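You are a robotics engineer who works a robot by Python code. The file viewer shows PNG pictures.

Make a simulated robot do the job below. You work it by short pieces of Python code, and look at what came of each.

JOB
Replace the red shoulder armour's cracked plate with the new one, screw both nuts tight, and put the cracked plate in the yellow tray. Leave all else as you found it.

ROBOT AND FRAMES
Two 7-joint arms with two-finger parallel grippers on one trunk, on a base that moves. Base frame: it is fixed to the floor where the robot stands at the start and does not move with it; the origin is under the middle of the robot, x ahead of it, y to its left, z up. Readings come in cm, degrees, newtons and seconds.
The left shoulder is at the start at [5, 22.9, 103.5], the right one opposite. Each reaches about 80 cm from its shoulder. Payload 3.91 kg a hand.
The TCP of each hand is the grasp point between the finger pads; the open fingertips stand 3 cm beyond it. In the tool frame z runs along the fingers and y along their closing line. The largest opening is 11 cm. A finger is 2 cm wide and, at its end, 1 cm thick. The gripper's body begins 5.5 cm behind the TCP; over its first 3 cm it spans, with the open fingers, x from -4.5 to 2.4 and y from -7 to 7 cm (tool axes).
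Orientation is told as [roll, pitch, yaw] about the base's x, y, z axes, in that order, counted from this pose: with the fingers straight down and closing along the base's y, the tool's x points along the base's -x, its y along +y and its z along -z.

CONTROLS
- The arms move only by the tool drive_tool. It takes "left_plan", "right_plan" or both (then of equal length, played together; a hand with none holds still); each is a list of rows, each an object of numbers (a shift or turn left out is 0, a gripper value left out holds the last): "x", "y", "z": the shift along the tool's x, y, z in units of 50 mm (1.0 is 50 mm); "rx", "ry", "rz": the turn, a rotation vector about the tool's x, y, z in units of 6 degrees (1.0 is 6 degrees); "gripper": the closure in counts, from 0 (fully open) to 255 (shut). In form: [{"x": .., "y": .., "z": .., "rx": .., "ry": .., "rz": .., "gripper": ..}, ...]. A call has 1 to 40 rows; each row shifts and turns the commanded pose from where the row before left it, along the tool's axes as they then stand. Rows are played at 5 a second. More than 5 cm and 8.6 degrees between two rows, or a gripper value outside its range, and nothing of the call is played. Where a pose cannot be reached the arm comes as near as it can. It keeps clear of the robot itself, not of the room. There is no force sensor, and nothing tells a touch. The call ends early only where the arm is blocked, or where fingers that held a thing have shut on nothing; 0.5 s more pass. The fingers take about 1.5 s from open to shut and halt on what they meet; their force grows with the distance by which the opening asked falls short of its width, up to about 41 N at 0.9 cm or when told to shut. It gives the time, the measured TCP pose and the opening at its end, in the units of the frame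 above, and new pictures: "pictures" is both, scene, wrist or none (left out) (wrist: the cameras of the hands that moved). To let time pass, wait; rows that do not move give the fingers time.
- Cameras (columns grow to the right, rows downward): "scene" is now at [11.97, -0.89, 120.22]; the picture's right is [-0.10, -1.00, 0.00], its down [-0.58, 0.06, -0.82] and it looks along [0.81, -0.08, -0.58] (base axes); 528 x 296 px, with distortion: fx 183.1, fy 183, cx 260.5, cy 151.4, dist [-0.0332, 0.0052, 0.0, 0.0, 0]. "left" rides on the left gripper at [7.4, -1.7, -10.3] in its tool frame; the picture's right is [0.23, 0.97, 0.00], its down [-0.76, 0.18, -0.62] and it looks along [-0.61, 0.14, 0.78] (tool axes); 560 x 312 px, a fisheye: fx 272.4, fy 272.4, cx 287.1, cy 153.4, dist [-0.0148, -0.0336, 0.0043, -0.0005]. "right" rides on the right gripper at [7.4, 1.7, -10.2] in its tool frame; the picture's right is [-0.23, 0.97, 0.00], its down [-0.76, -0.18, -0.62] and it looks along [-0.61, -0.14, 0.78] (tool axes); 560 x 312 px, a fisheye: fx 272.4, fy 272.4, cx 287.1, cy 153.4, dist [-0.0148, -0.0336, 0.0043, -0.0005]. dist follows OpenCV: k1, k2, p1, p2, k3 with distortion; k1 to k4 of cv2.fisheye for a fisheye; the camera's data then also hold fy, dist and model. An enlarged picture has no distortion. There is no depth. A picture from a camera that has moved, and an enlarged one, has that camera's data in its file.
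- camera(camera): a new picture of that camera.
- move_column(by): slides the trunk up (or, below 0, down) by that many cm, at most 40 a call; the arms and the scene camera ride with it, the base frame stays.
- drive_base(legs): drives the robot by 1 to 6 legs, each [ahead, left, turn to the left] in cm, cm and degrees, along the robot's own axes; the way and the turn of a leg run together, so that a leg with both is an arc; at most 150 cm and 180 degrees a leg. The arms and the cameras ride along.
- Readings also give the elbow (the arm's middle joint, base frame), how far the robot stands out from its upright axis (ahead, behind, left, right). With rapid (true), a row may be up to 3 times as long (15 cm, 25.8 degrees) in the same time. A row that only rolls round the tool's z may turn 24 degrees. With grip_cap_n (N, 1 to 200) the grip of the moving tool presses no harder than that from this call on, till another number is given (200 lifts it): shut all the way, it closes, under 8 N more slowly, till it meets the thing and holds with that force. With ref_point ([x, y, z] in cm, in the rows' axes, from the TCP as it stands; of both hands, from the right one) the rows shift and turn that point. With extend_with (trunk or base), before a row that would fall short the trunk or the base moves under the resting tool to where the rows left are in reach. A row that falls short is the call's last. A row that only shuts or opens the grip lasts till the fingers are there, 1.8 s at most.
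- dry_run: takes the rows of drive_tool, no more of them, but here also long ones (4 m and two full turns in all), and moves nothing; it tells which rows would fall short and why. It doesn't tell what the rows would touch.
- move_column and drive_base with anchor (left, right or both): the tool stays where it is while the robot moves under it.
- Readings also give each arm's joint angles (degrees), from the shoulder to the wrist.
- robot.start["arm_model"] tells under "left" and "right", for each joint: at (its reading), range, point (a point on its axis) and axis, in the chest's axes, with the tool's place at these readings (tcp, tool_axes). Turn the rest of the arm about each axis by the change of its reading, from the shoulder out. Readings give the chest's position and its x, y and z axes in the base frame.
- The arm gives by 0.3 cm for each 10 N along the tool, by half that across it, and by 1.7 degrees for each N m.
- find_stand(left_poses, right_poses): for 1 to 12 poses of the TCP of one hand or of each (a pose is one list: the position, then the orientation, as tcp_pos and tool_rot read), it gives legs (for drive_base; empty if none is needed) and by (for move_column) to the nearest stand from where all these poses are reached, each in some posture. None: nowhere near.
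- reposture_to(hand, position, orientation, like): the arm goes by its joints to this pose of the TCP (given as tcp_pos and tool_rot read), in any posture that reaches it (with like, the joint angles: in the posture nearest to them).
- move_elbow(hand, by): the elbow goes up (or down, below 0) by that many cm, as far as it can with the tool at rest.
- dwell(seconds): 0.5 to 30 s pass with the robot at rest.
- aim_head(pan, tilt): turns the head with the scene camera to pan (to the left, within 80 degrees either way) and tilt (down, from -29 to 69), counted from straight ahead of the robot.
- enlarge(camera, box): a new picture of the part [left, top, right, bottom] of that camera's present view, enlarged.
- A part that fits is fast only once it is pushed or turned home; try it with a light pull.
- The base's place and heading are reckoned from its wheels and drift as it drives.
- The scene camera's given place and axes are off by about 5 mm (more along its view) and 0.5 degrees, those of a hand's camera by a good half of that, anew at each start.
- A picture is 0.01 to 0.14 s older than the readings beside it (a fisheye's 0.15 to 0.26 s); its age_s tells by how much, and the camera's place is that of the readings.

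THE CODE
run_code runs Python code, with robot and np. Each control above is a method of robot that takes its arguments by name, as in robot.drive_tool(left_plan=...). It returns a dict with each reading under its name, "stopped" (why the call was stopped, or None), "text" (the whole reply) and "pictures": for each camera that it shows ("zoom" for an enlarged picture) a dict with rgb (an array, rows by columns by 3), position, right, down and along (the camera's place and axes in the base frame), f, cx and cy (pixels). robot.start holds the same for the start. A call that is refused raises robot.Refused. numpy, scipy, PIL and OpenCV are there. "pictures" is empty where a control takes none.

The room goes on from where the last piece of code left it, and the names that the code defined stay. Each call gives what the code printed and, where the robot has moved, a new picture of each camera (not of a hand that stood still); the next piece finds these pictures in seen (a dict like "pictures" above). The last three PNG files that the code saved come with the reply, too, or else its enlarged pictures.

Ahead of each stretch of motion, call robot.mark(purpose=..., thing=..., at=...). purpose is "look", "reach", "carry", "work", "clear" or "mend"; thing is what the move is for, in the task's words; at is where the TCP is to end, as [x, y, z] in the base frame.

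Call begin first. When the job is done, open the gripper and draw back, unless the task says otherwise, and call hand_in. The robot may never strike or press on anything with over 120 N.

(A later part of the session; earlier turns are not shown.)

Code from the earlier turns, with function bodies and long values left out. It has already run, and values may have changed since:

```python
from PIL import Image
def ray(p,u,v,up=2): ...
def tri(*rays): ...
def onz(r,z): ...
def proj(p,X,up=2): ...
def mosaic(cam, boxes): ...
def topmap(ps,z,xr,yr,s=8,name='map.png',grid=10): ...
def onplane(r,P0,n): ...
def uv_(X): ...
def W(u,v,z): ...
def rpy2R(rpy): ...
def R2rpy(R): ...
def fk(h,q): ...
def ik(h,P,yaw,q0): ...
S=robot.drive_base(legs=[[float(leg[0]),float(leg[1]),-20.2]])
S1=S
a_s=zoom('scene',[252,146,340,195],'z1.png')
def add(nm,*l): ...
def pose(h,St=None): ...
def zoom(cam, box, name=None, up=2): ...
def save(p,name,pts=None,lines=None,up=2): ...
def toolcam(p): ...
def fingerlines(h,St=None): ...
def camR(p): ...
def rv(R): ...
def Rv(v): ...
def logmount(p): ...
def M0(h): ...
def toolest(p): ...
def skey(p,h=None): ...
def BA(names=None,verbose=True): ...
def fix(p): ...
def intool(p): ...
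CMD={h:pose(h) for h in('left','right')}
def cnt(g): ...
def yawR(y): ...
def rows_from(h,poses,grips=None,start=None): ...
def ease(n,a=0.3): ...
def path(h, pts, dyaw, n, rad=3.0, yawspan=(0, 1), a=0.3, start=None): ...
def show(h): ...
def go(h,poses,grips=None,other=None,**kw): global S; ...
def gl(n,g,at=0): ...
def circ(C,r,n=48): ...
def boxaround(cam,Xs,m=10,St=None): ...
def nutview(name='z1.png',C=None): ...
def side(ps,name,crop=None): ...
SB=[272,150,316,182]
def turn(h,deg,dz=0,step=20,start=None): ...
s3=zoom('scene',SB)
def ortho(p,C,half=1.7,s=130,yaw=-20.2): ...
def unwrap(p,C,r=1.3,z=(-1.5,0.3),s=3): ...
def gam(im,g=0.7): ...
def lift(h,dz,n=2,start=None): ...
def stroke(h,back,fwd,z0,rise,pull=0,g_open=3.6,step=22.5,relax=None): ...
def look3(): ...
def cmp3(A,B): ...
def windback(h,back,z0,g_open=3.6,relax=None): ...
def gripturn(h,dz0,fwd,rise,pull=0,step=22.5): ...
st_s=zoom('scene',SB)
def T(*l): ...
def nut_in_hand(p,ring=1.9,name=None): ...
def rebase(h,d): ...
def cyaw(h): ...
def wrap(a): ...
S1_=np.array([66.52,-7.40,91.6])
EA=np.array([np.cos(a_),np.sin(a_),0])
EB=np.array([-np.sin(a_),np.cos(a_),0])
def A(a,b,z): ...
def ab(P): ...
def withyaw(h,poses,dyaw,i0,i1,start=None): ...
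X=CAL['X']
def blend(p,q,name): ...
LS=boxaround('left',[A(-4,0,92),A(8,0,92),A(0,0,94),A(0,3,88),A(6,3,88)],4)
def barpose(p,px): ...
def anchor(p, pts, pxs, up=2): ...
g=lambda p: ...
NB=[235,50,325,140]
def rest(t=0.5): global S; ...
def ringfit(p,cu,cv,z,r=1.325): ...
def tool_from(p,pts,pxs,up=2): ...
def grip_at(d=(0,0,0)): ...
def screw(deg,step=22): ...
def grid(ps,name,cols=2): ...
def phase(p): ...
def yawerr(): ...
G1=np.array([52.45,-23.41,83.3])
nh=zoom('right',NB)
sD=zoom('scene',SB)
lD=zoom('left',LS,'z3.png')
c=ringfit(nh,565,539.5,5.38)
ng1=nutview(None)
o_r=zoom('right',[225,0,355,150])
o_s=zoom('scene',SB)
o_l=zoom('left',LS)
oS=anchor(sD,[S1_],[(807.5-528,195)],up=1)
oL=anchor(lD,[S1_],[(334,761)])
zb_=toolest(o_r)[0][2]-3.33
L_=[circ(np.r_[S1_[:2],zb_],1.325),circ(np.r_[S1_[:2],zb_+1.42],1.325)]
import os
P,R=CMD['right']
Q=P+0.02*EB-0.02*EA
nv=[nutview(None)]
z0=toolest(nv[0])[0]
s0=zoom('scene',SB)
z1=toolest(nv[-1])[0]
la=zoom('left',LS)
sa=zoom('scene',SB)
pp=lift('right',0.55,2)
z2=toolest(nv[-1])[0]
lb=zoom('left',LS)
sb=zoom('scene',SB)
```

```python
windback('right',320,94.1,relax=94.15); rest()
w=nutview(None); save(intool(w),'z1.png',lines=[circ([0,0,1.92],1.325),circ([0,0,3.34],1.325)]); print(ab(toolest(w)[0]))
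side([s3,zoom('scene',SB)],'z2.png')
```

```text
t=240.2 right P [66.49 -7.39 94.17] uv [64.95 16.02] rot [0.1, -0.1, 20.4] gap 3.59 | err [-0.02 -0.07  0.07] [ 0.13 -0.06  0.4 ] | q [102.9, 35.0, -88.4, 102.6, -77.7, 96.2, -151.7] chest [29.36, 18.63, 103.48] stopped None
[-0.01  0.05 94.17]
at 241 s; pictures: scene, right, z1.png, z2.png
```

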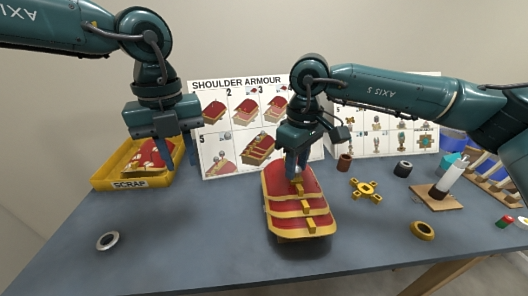

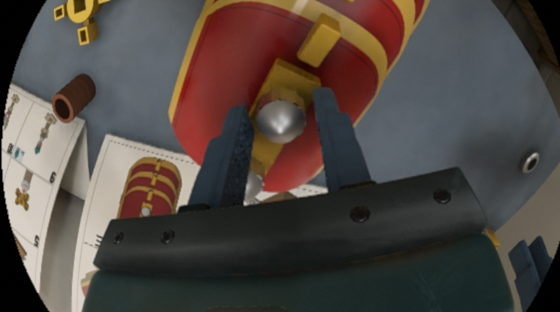

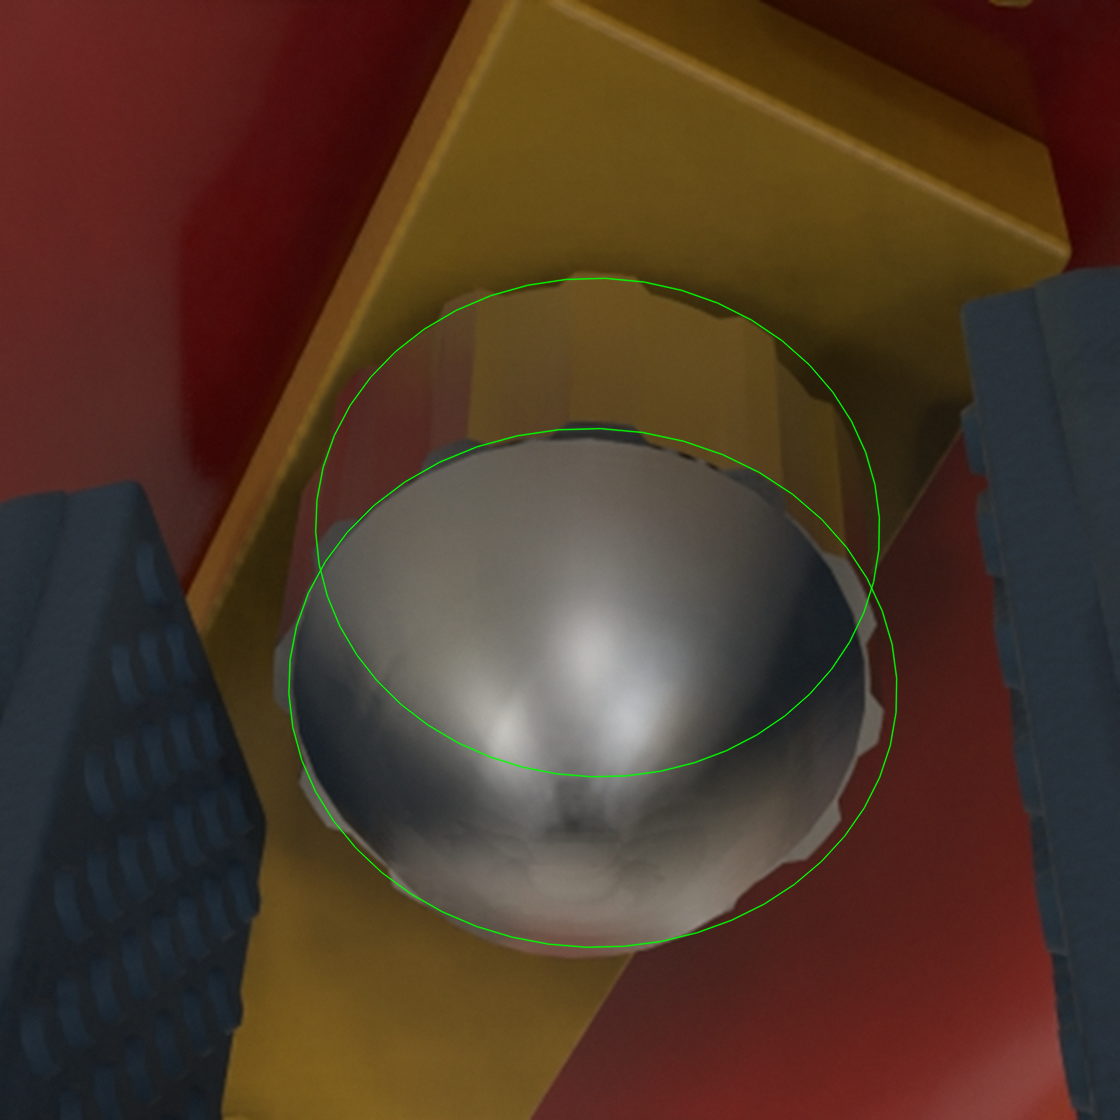

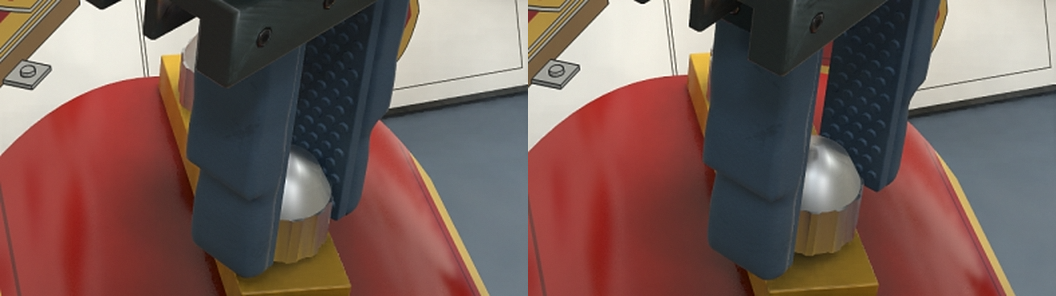

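```python
v=[grip_at((0.01,-0.06,0.03))]; v.append(screw(320)); print([phase(p) for p in v[-2:]])
for i in range(2):
    dz=float(np.clip(1.88-phase(v[-1])[2],-0.1,0.15))
    windback('right',315,CMD['right'][0][2]+dz)
    v.append(grip_at()); v.append(screw(315)); print([phase(p) for p in v[-2:]],'yawerr',yawerr())
    assert abs(yawerr())<1.1
grid(v,'z1.png',3); lc=zoom('left',LS); side([la,lc],'z2.png')
```

```text
t=241.3 right P [66.52 -7.44 94.13] uv [65.   15.99] rot [-0.1, -0.1, 20.2] gap 2.32 | err [ 0.   -0.06  0.06] [-0.06 -0.13  0.2 ] | q [102.9, 34.9, -88.5, 102.6, -77.8, 96.3, -151.5] chest [29.36, 18.61, 103.48] stopped None
t=244.8 right P [66.49 -7.51 93.99] uv [64.99 15.91] rot [0.0, -0.1, 60.3] gap 2.31 | err [-0.03 -0.13  0.01] [ 0.09 -0.05  0.3 ] | q [127.2, 29.7, -119.7, 102.7, -60.3, 75.6, 160.7] chest [29.36, 18.62, 103.52] stopped None
  tool [-0.   -0.06 94.04]
[array([ 0.07, 18.7 ,  2.01]), array([ 0.05, 14.72,  2.01])]
t=248.5 right P [66.52 -7.5  93.96] uv [65.02 15.93] rot [0.0, -0.1, 15.4] gap 3.6 | err [ 0.   -0.12  0.08] [ 0.03 -0.1   0.4 ] | q [103.0, 35.0, -88.9, 102.7, -77.8, 95.8, -146.7] chest [29.35, 18.61, 103.43] stopped None
t=249.3 right P [66.53 -7.52 93.93] uv [65.03 15.92] rot [-0.1, 0.0, 15.4] gap 2.31 | err [ 0.01 -0.14  0.05] [-0.1  -0.03  0.4 ] | q [103.0, 35.0, -89.0, 102.7, -77.8, 95.9, -146.7] chest [29.36, 18.61, 103.43] stopped None
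t=252.8 right P [66.53 -7.52 93.81] uv [65.03 15.92] rot [-0.1, -0.1, 59.9] gap 2.31 | err [ 0.01 -0.14  0.02] [ 0.04 -0.14 -0.1 ] | q [127.3, 29.6, -120.1, 102.7, -60.1, 75.2, 161.0] chest [29.34, 18.62, 103.45] stopped None
  tool [ 0.02 -0.12 93.83]
[array([ 0.06, 29.5 ,  1.87]), array([ 0.06, 29.75,  1.87])] yawerr -0.10008721569295584
t=256.4 right P [66.53 -7.46 93.8 ] uv [65.01 15.97] rot [0.2, -0.2, 15.5] gap 3.61 | err [ 0.01 -0.08 -0.  ] [ 0.25 -0.14  0.5 ] | q [103.5, 35.1, -90.0, 102.7, -77.4, 94.9, -147.0] chest [29.35, 18.62, 103.46] stopped None
t=257.2 right P [66.53 -7.46 93.8 ] uv [65.01 15.97] rot [0.3, -0.1, 15.5] gap 2.33 | err [ 0.01 -0.08 -0.  ] [ 0.32 -0.02  0.5 ] | q [103.5, 35.1, -90.0, 102.7, -77.4, 94.9, -147.0] chest [29.36, 18.62, 103.46] stopped None
t=260.7 right P [66.48 -7.4  93.55] uv [64.95 16.01] rot [0.1, -0.2, 60.2] gap 2.33 | err [-0.04 -0.02 -0.17] [ 0.22 -0.01  0.2 ] | q [126.2, 30.1, -119.1, 102.8, -61.0, 75.6, 161.1] chest [29.35, 18.62, 103.49] stopped None
  tool [-0.03  0.   93.61]
[array([ 0.06, 15.1 ,  1.81]), array([ 0.06, 15.1 ,  1.81])] yawerr 0.20017427907749233
at 261 s; pictures: scene, right, z1.png, z2.png
```

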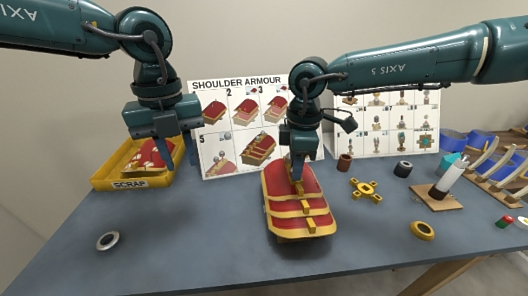

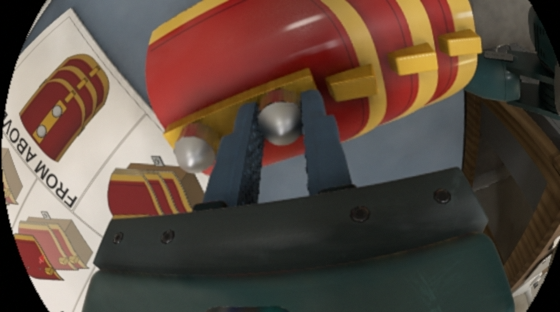

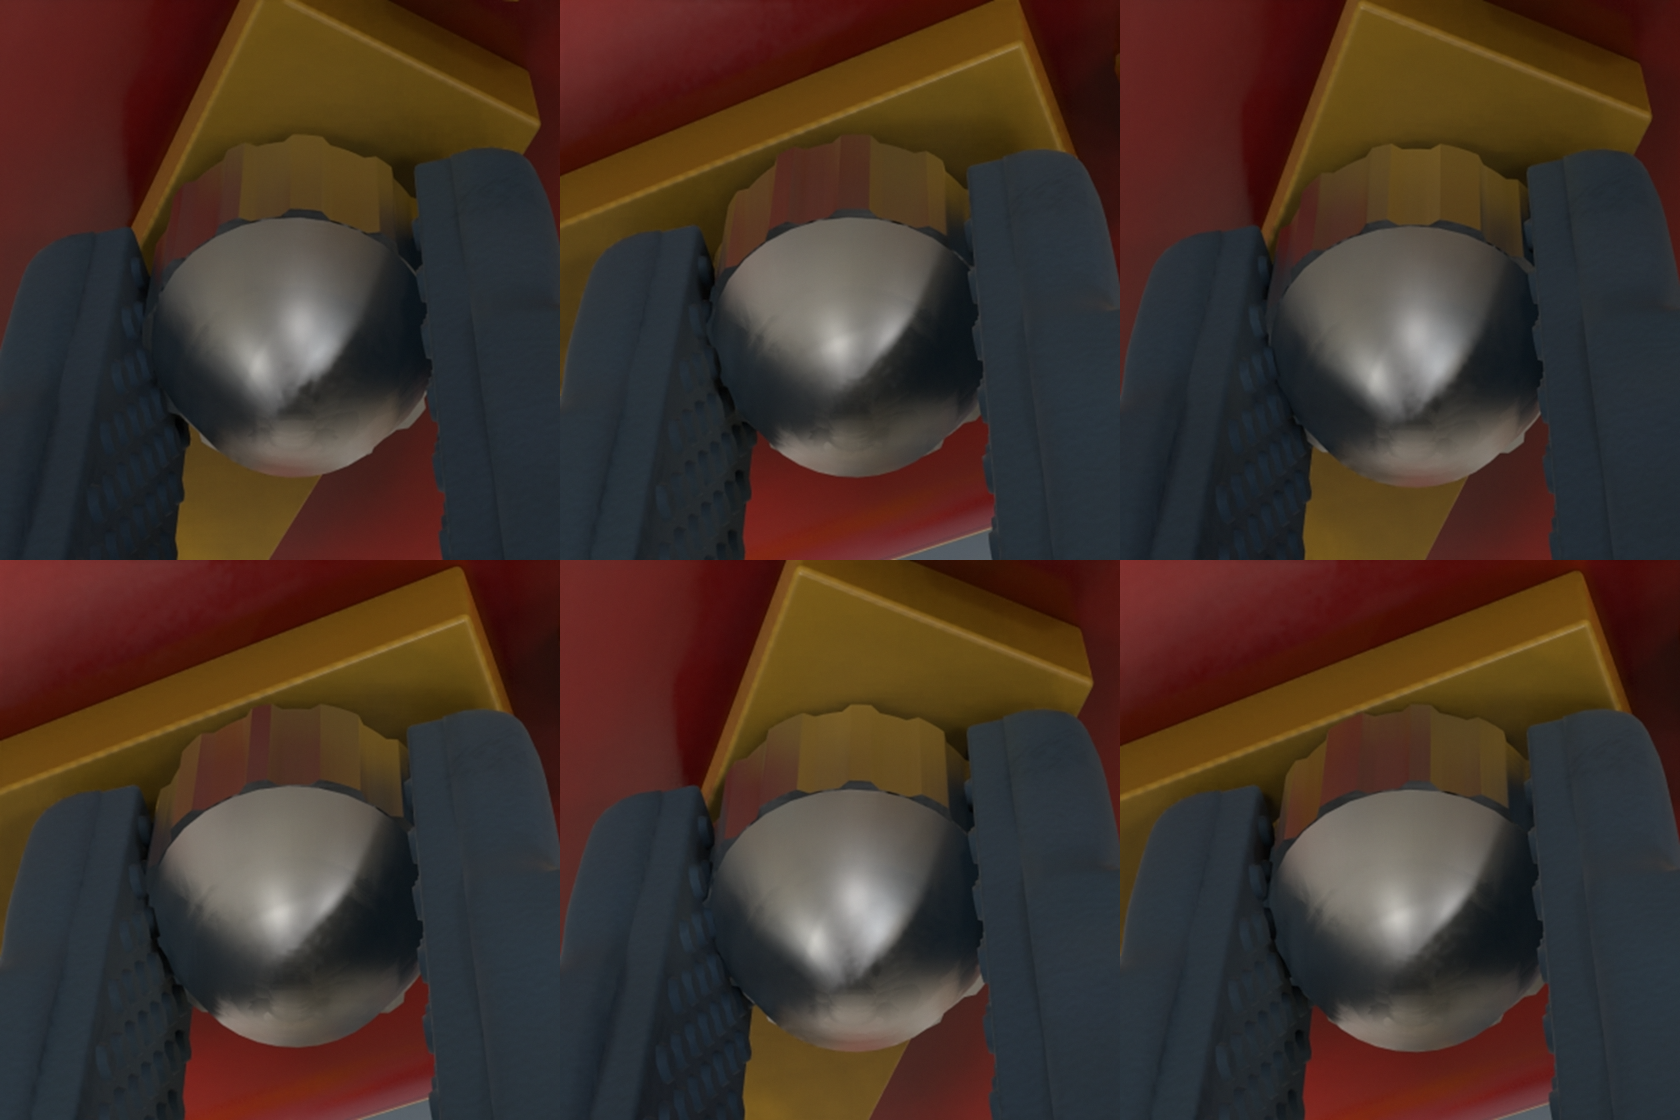

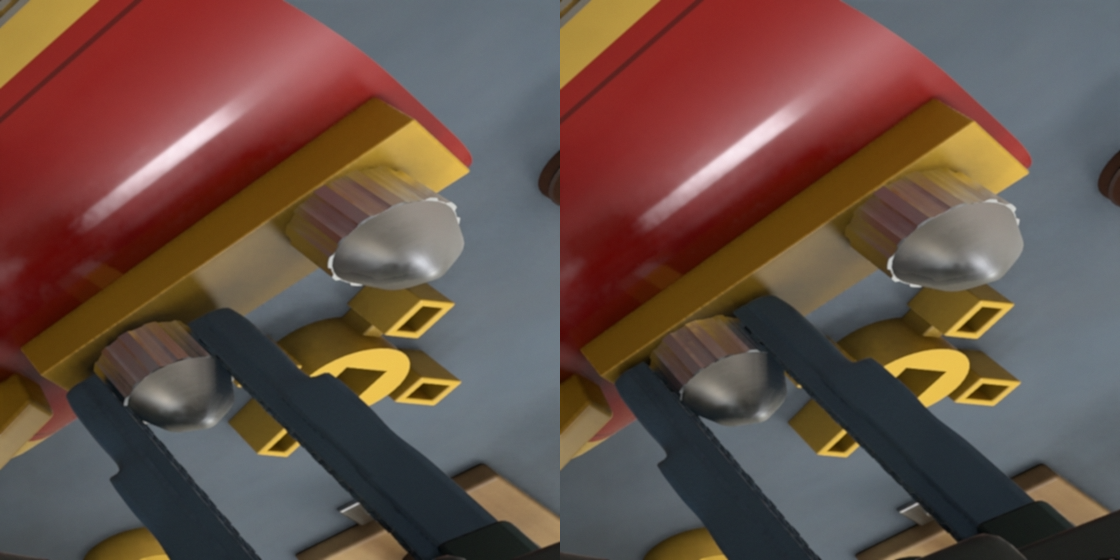

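```python
windback('right',315,CMD['right'][0][2]+0.06)
v=[grip_at()]; v.append(screw(180)); print([phase(p) for p in v],yawerr())
ph=phase(v[-1])[1]; y0=S['right_tool_rot'][2]
for i in range(6):
    v.append(screw(22,step=7.5)); p2=phase(v[-1]); hand=-wrap(S['right_tool_rot'][2]-y0); y0=S['right_tool_rot'][2]
    slip=(ph-p2[1]+4)%30-4; ph=p2[1]
    print(i,'hand',hand,'slip',slip,'nut',hand-slip,'yawerr',yawerr(),p2)
    if hand-slip<2.5: break
side(v[-3:],'z1.png'); sE=zoom('scene',SB,'z2.png')
```

```text
t=264.4 right P [66.56 -7.43 93.54] uv [65.03 16.01] rot [0.0, -0.2, 15.4] gap 3.63 | err [ 0.04 -0.05 -0.24] [ 0.05 -0.19  0.4 ] | q [102.9, 35.1, -89.5, 103.0, -78.0, 95.1, -146.7] chest [29.35, 18.63, 103.49] stopped None
t=265.1 right P [66.56 -7.44 93.53] uv [65.04 16.  ] rot [0.0, -0.2, 15.5] gap 2.29 | err [ 0.04 -0.06 -0.25] [ 0.05 -0.19  0.5 ] | q [102.9, 35.2, -89.5, 103.0, -78.1, 95.1, -146.8] chest [29.36, 18.61, 103.49] stopped None
t=267.4 right P [66.51 -7.5  93.38] uv [65.01 15.93] rot [0.1, -0.2, -164.6] gap 2.29 | err [-0.01 -0.12 -0.35] [-0.15  0.17  0.4 ] | q [113.2, 34.1, -102.6, 102.8, -71.2, 86.9, 30.9] chest [29.33, 18.63, 103.49] stopped None
  tool [ 0.02 -0.02 93.43]
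[array([ 0.07, 28.37,  1.73]), array([ 0.07, 28.21,  1.73])] 0.4001740252290783
t=268.3 right P [66.52 -7.49 93.38] uv [65.01 15.94] rot [0.0, -0.2, 174.2] gap 2.29 | err [ 0.   -0.11 -0.34] [0.02 0.2  1.2 ] | q [115.2, 33.7, -105.1, 102.7, -69.7, 85.3, 51.5] chest [29.36, 18.62, 103.47] stopped None
  tool [ 0.02 -0.06 93.49]
0 hand 21.200000000000045 slip 0.3739999999999988 nut 20.826000000000047 yawerr 1.1999987815123627 [ 0.07 27.83  1.73]
t=269.2 right P [66.54 -7.49 93.38] uv [65.03 15.95] rot [0.0, 0.2, 152.2] gap 2.44 | err [ 0.02 -0.11 -0.33] [-0.1  -0.18  1.2 ] | q [117.2, 33.3, -107.7, 103.0, -68.6, 83.3, 73.2] chest [29.34, 18.62, 103.52] stopped None
  tool [ 0.06 -0.07 93.44]
1 hand 22.0 slip 9.32 nut 12.68 yawerr 1.1999987815123596 [ 0.07 18.51  1.65]
t=270.2 right P [66.54 -7.49 93.37] uv [65.03 15.95] rot [0.0, 0.1, 129.5] gap 2.43 | err [ 0.02 -0.11 -0.34] [-0.08 -0.06  0.5 ] | q [118.7, 32.9, -109.6, 103.0, -67.4, 82.0, 95.2] chest [29.36, 18.62, 103.52] stopped None
  tool [-0.02 -0.06 93.48]
2 hand 22.69999999999999 slip 22.103 nut 0.5969999999999871 yawerr 0.49999987307585725 [ 0.08 26.41  1.67]
at 270 s; pictures: scene, right, z1.png, z2.png
```

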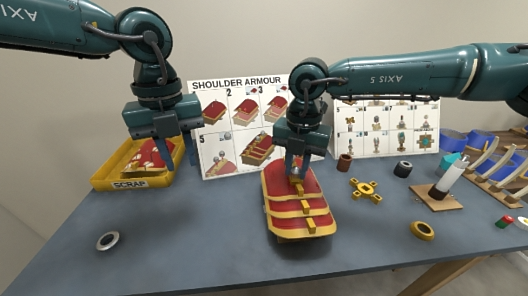

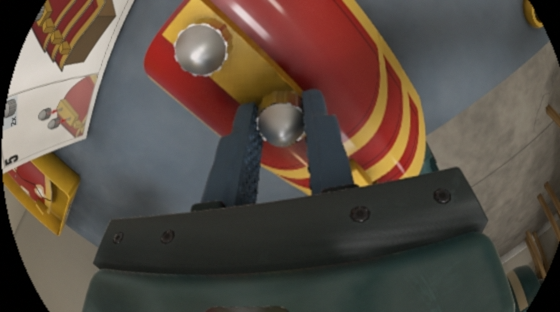

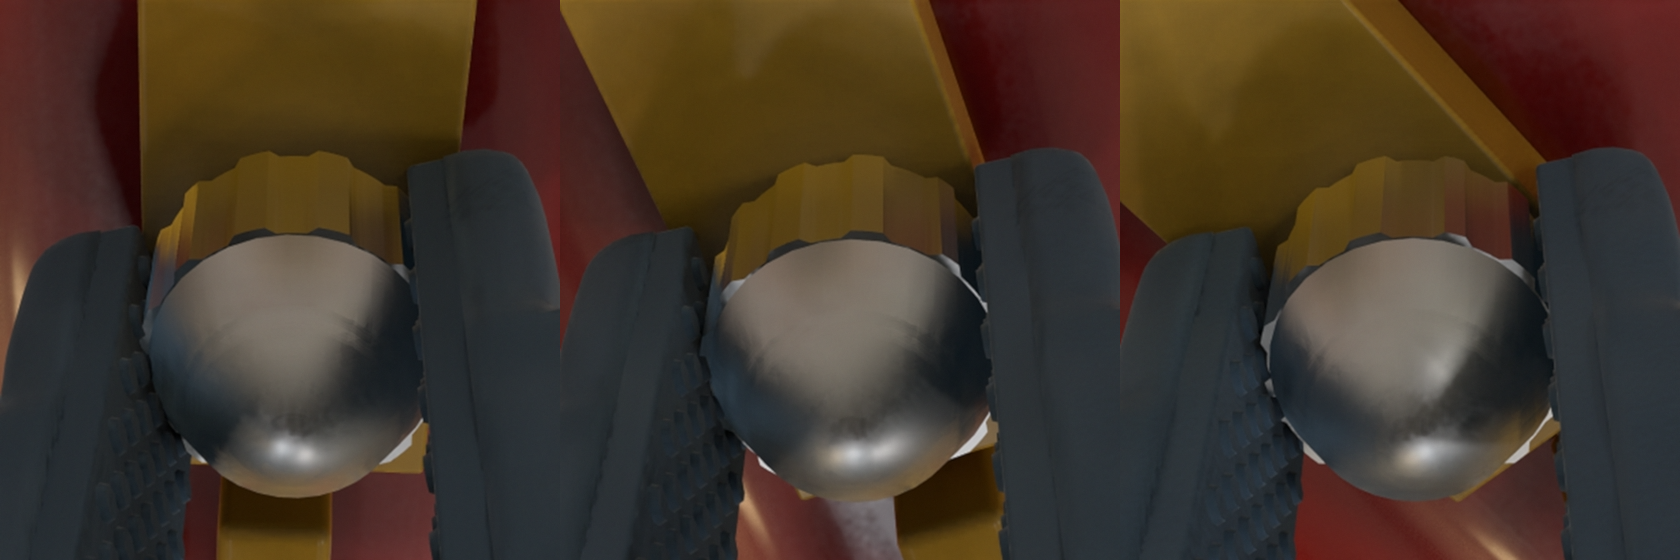

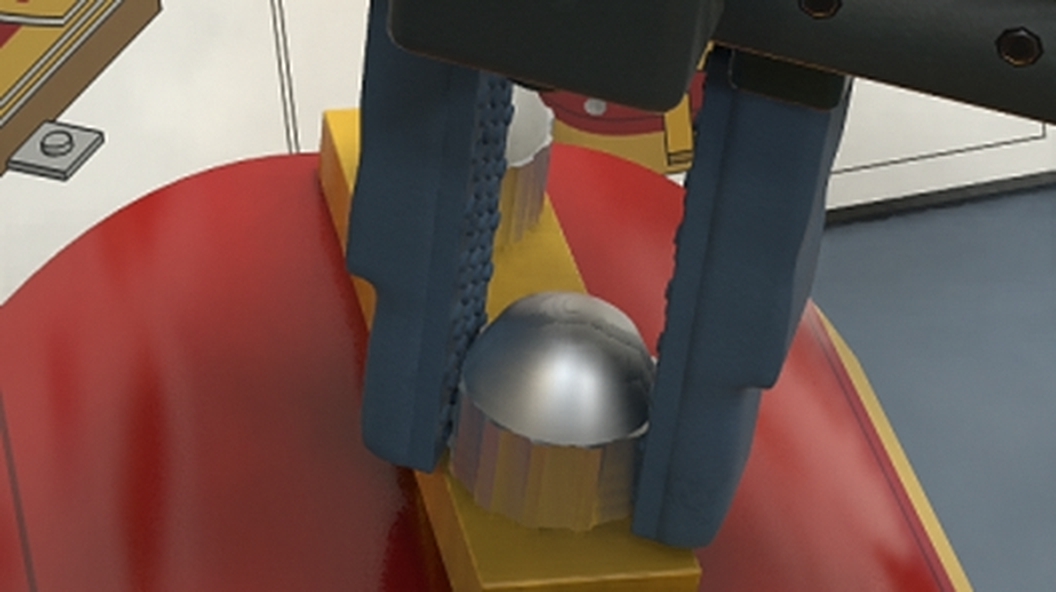

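```python
END=W(57,-2,103)
robot.mark(purpose='clear',thing='shoulder armour',at=[float(x) for x in END])
pp=[CMD['right']]+lift('right',3.2,3); P=pp[-1][0]
pp+=path('right',[P+[0,0,3.0],END],0,10,rad=3,a=0.25,start=pp[-1])
gr=[None]*len(pp); gr[0]=cnt(3.6); gr[6]=0
go('right',pp,gr,other=('left',[CMD['left']]*len(pp),gl(len(pp),0,6)))
rest()
F1=zoom('scene',[252,146,340,195]); F2=zoom('scene',[255,150,345,245]); F3=zoom('scene',[85,125,200,198])
Image.fromarray(np.vstack([np.hstack([a_s['rgb'],F1['rgb']]),np.hstack([F2['rgb'],F3['rgb']])])).save('z1.png')
F4=zoom('left',LS,'z2.png')
Fs=robot.camera(camera='scene')['pictures']['scene']; blend(S1['pictures']['scene'],Fs,'z3.png')
```

```text
t=273.7 right P [ 52.95 -21.63 102.77] uv [57.16 -2.02] rot [0.1, 0.0, 129.6] gap 10.98 | err [ 0.15 -0.07 -0.23] [-0.06  0.08  0.6 ] | q [135.7, 66.1, -107.7, 114.4, -63.3, 104.9, 79.8] chest [29.36, 18.62, 103.47] stopped None
t=273.7 left P [ 72.7   16.13 100.14] uv [62.66 40.24] rot [0.1, -0.1, 178.4] gap 10.95 | err [0.01 0.25 0.14] [-0.1  0.1  0. ] | q [141.0, 27.2, -126.0, 102.7, -47.4, 76.5, 73.5] chest [29.36, 18.62, 103.47] stopped None
at 274 s; pictures: scene, right, left, z1.png, z2.png, z3.png
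```

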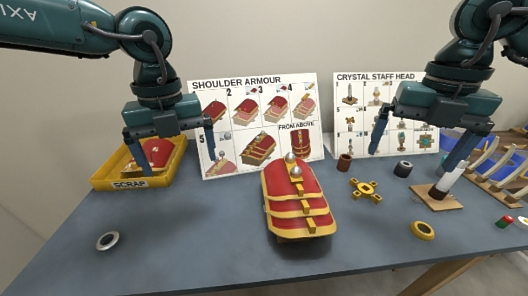

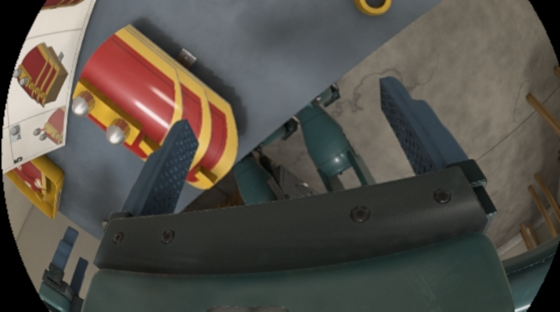

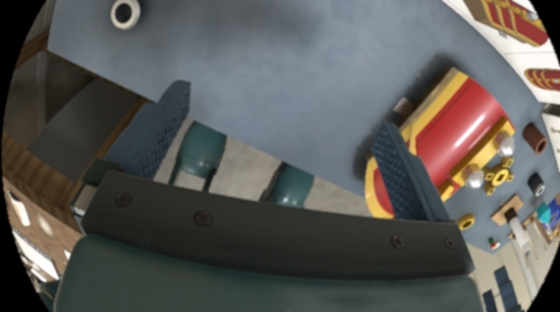

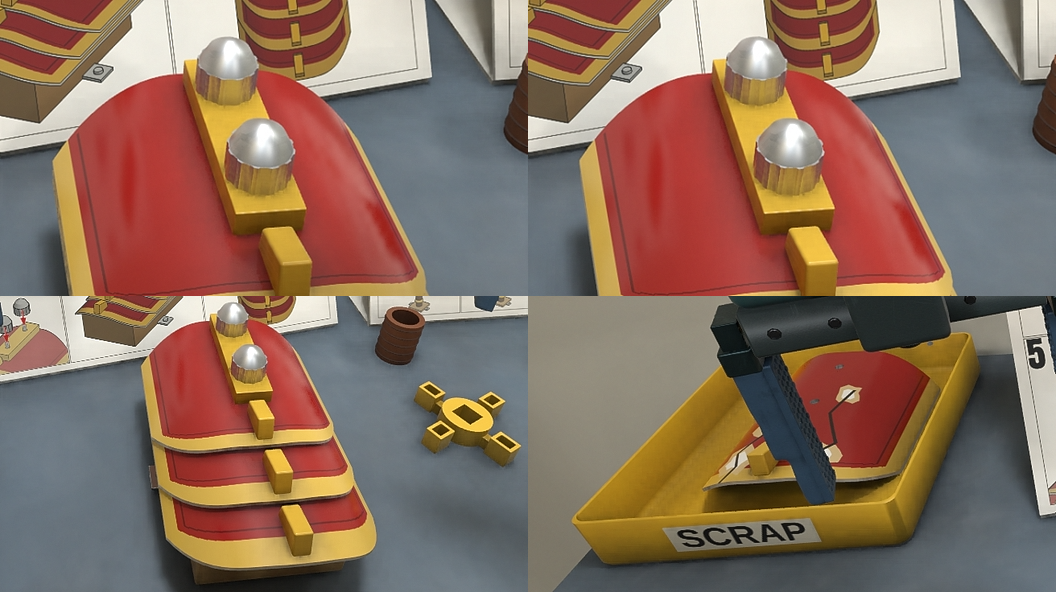

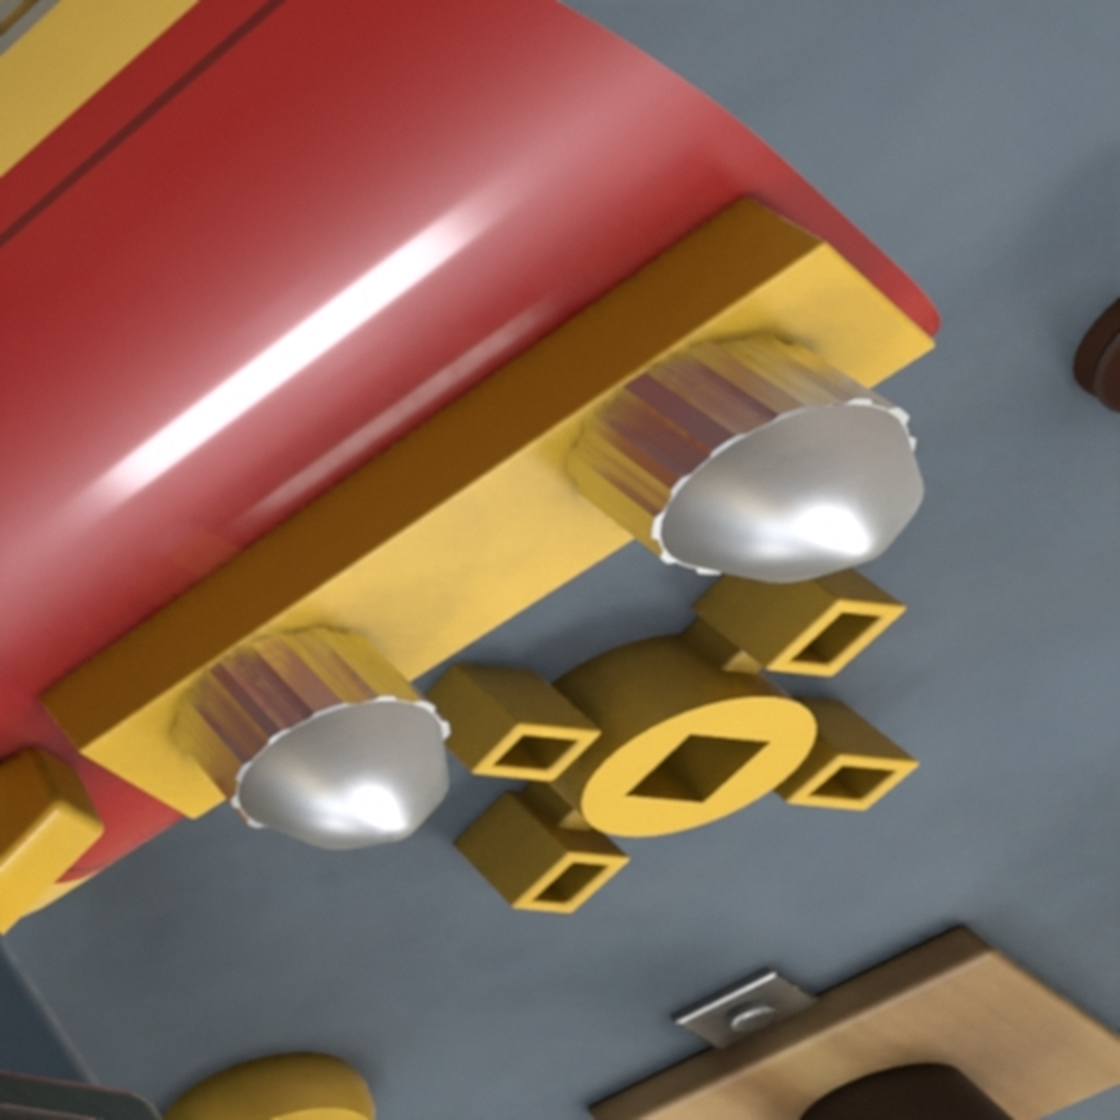

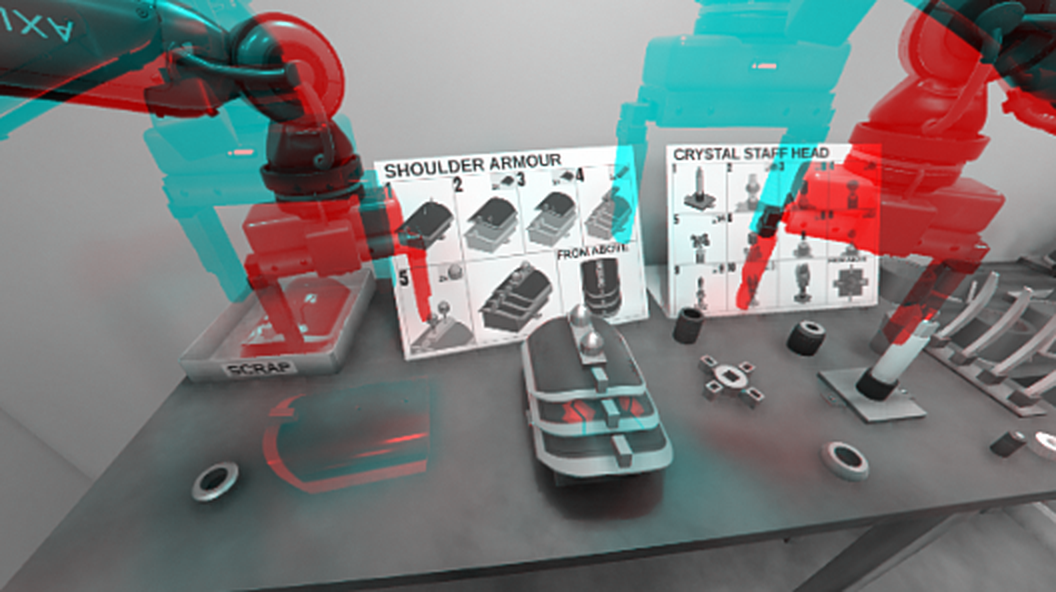

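Request:
hand_in()

```text
Handed in.
```

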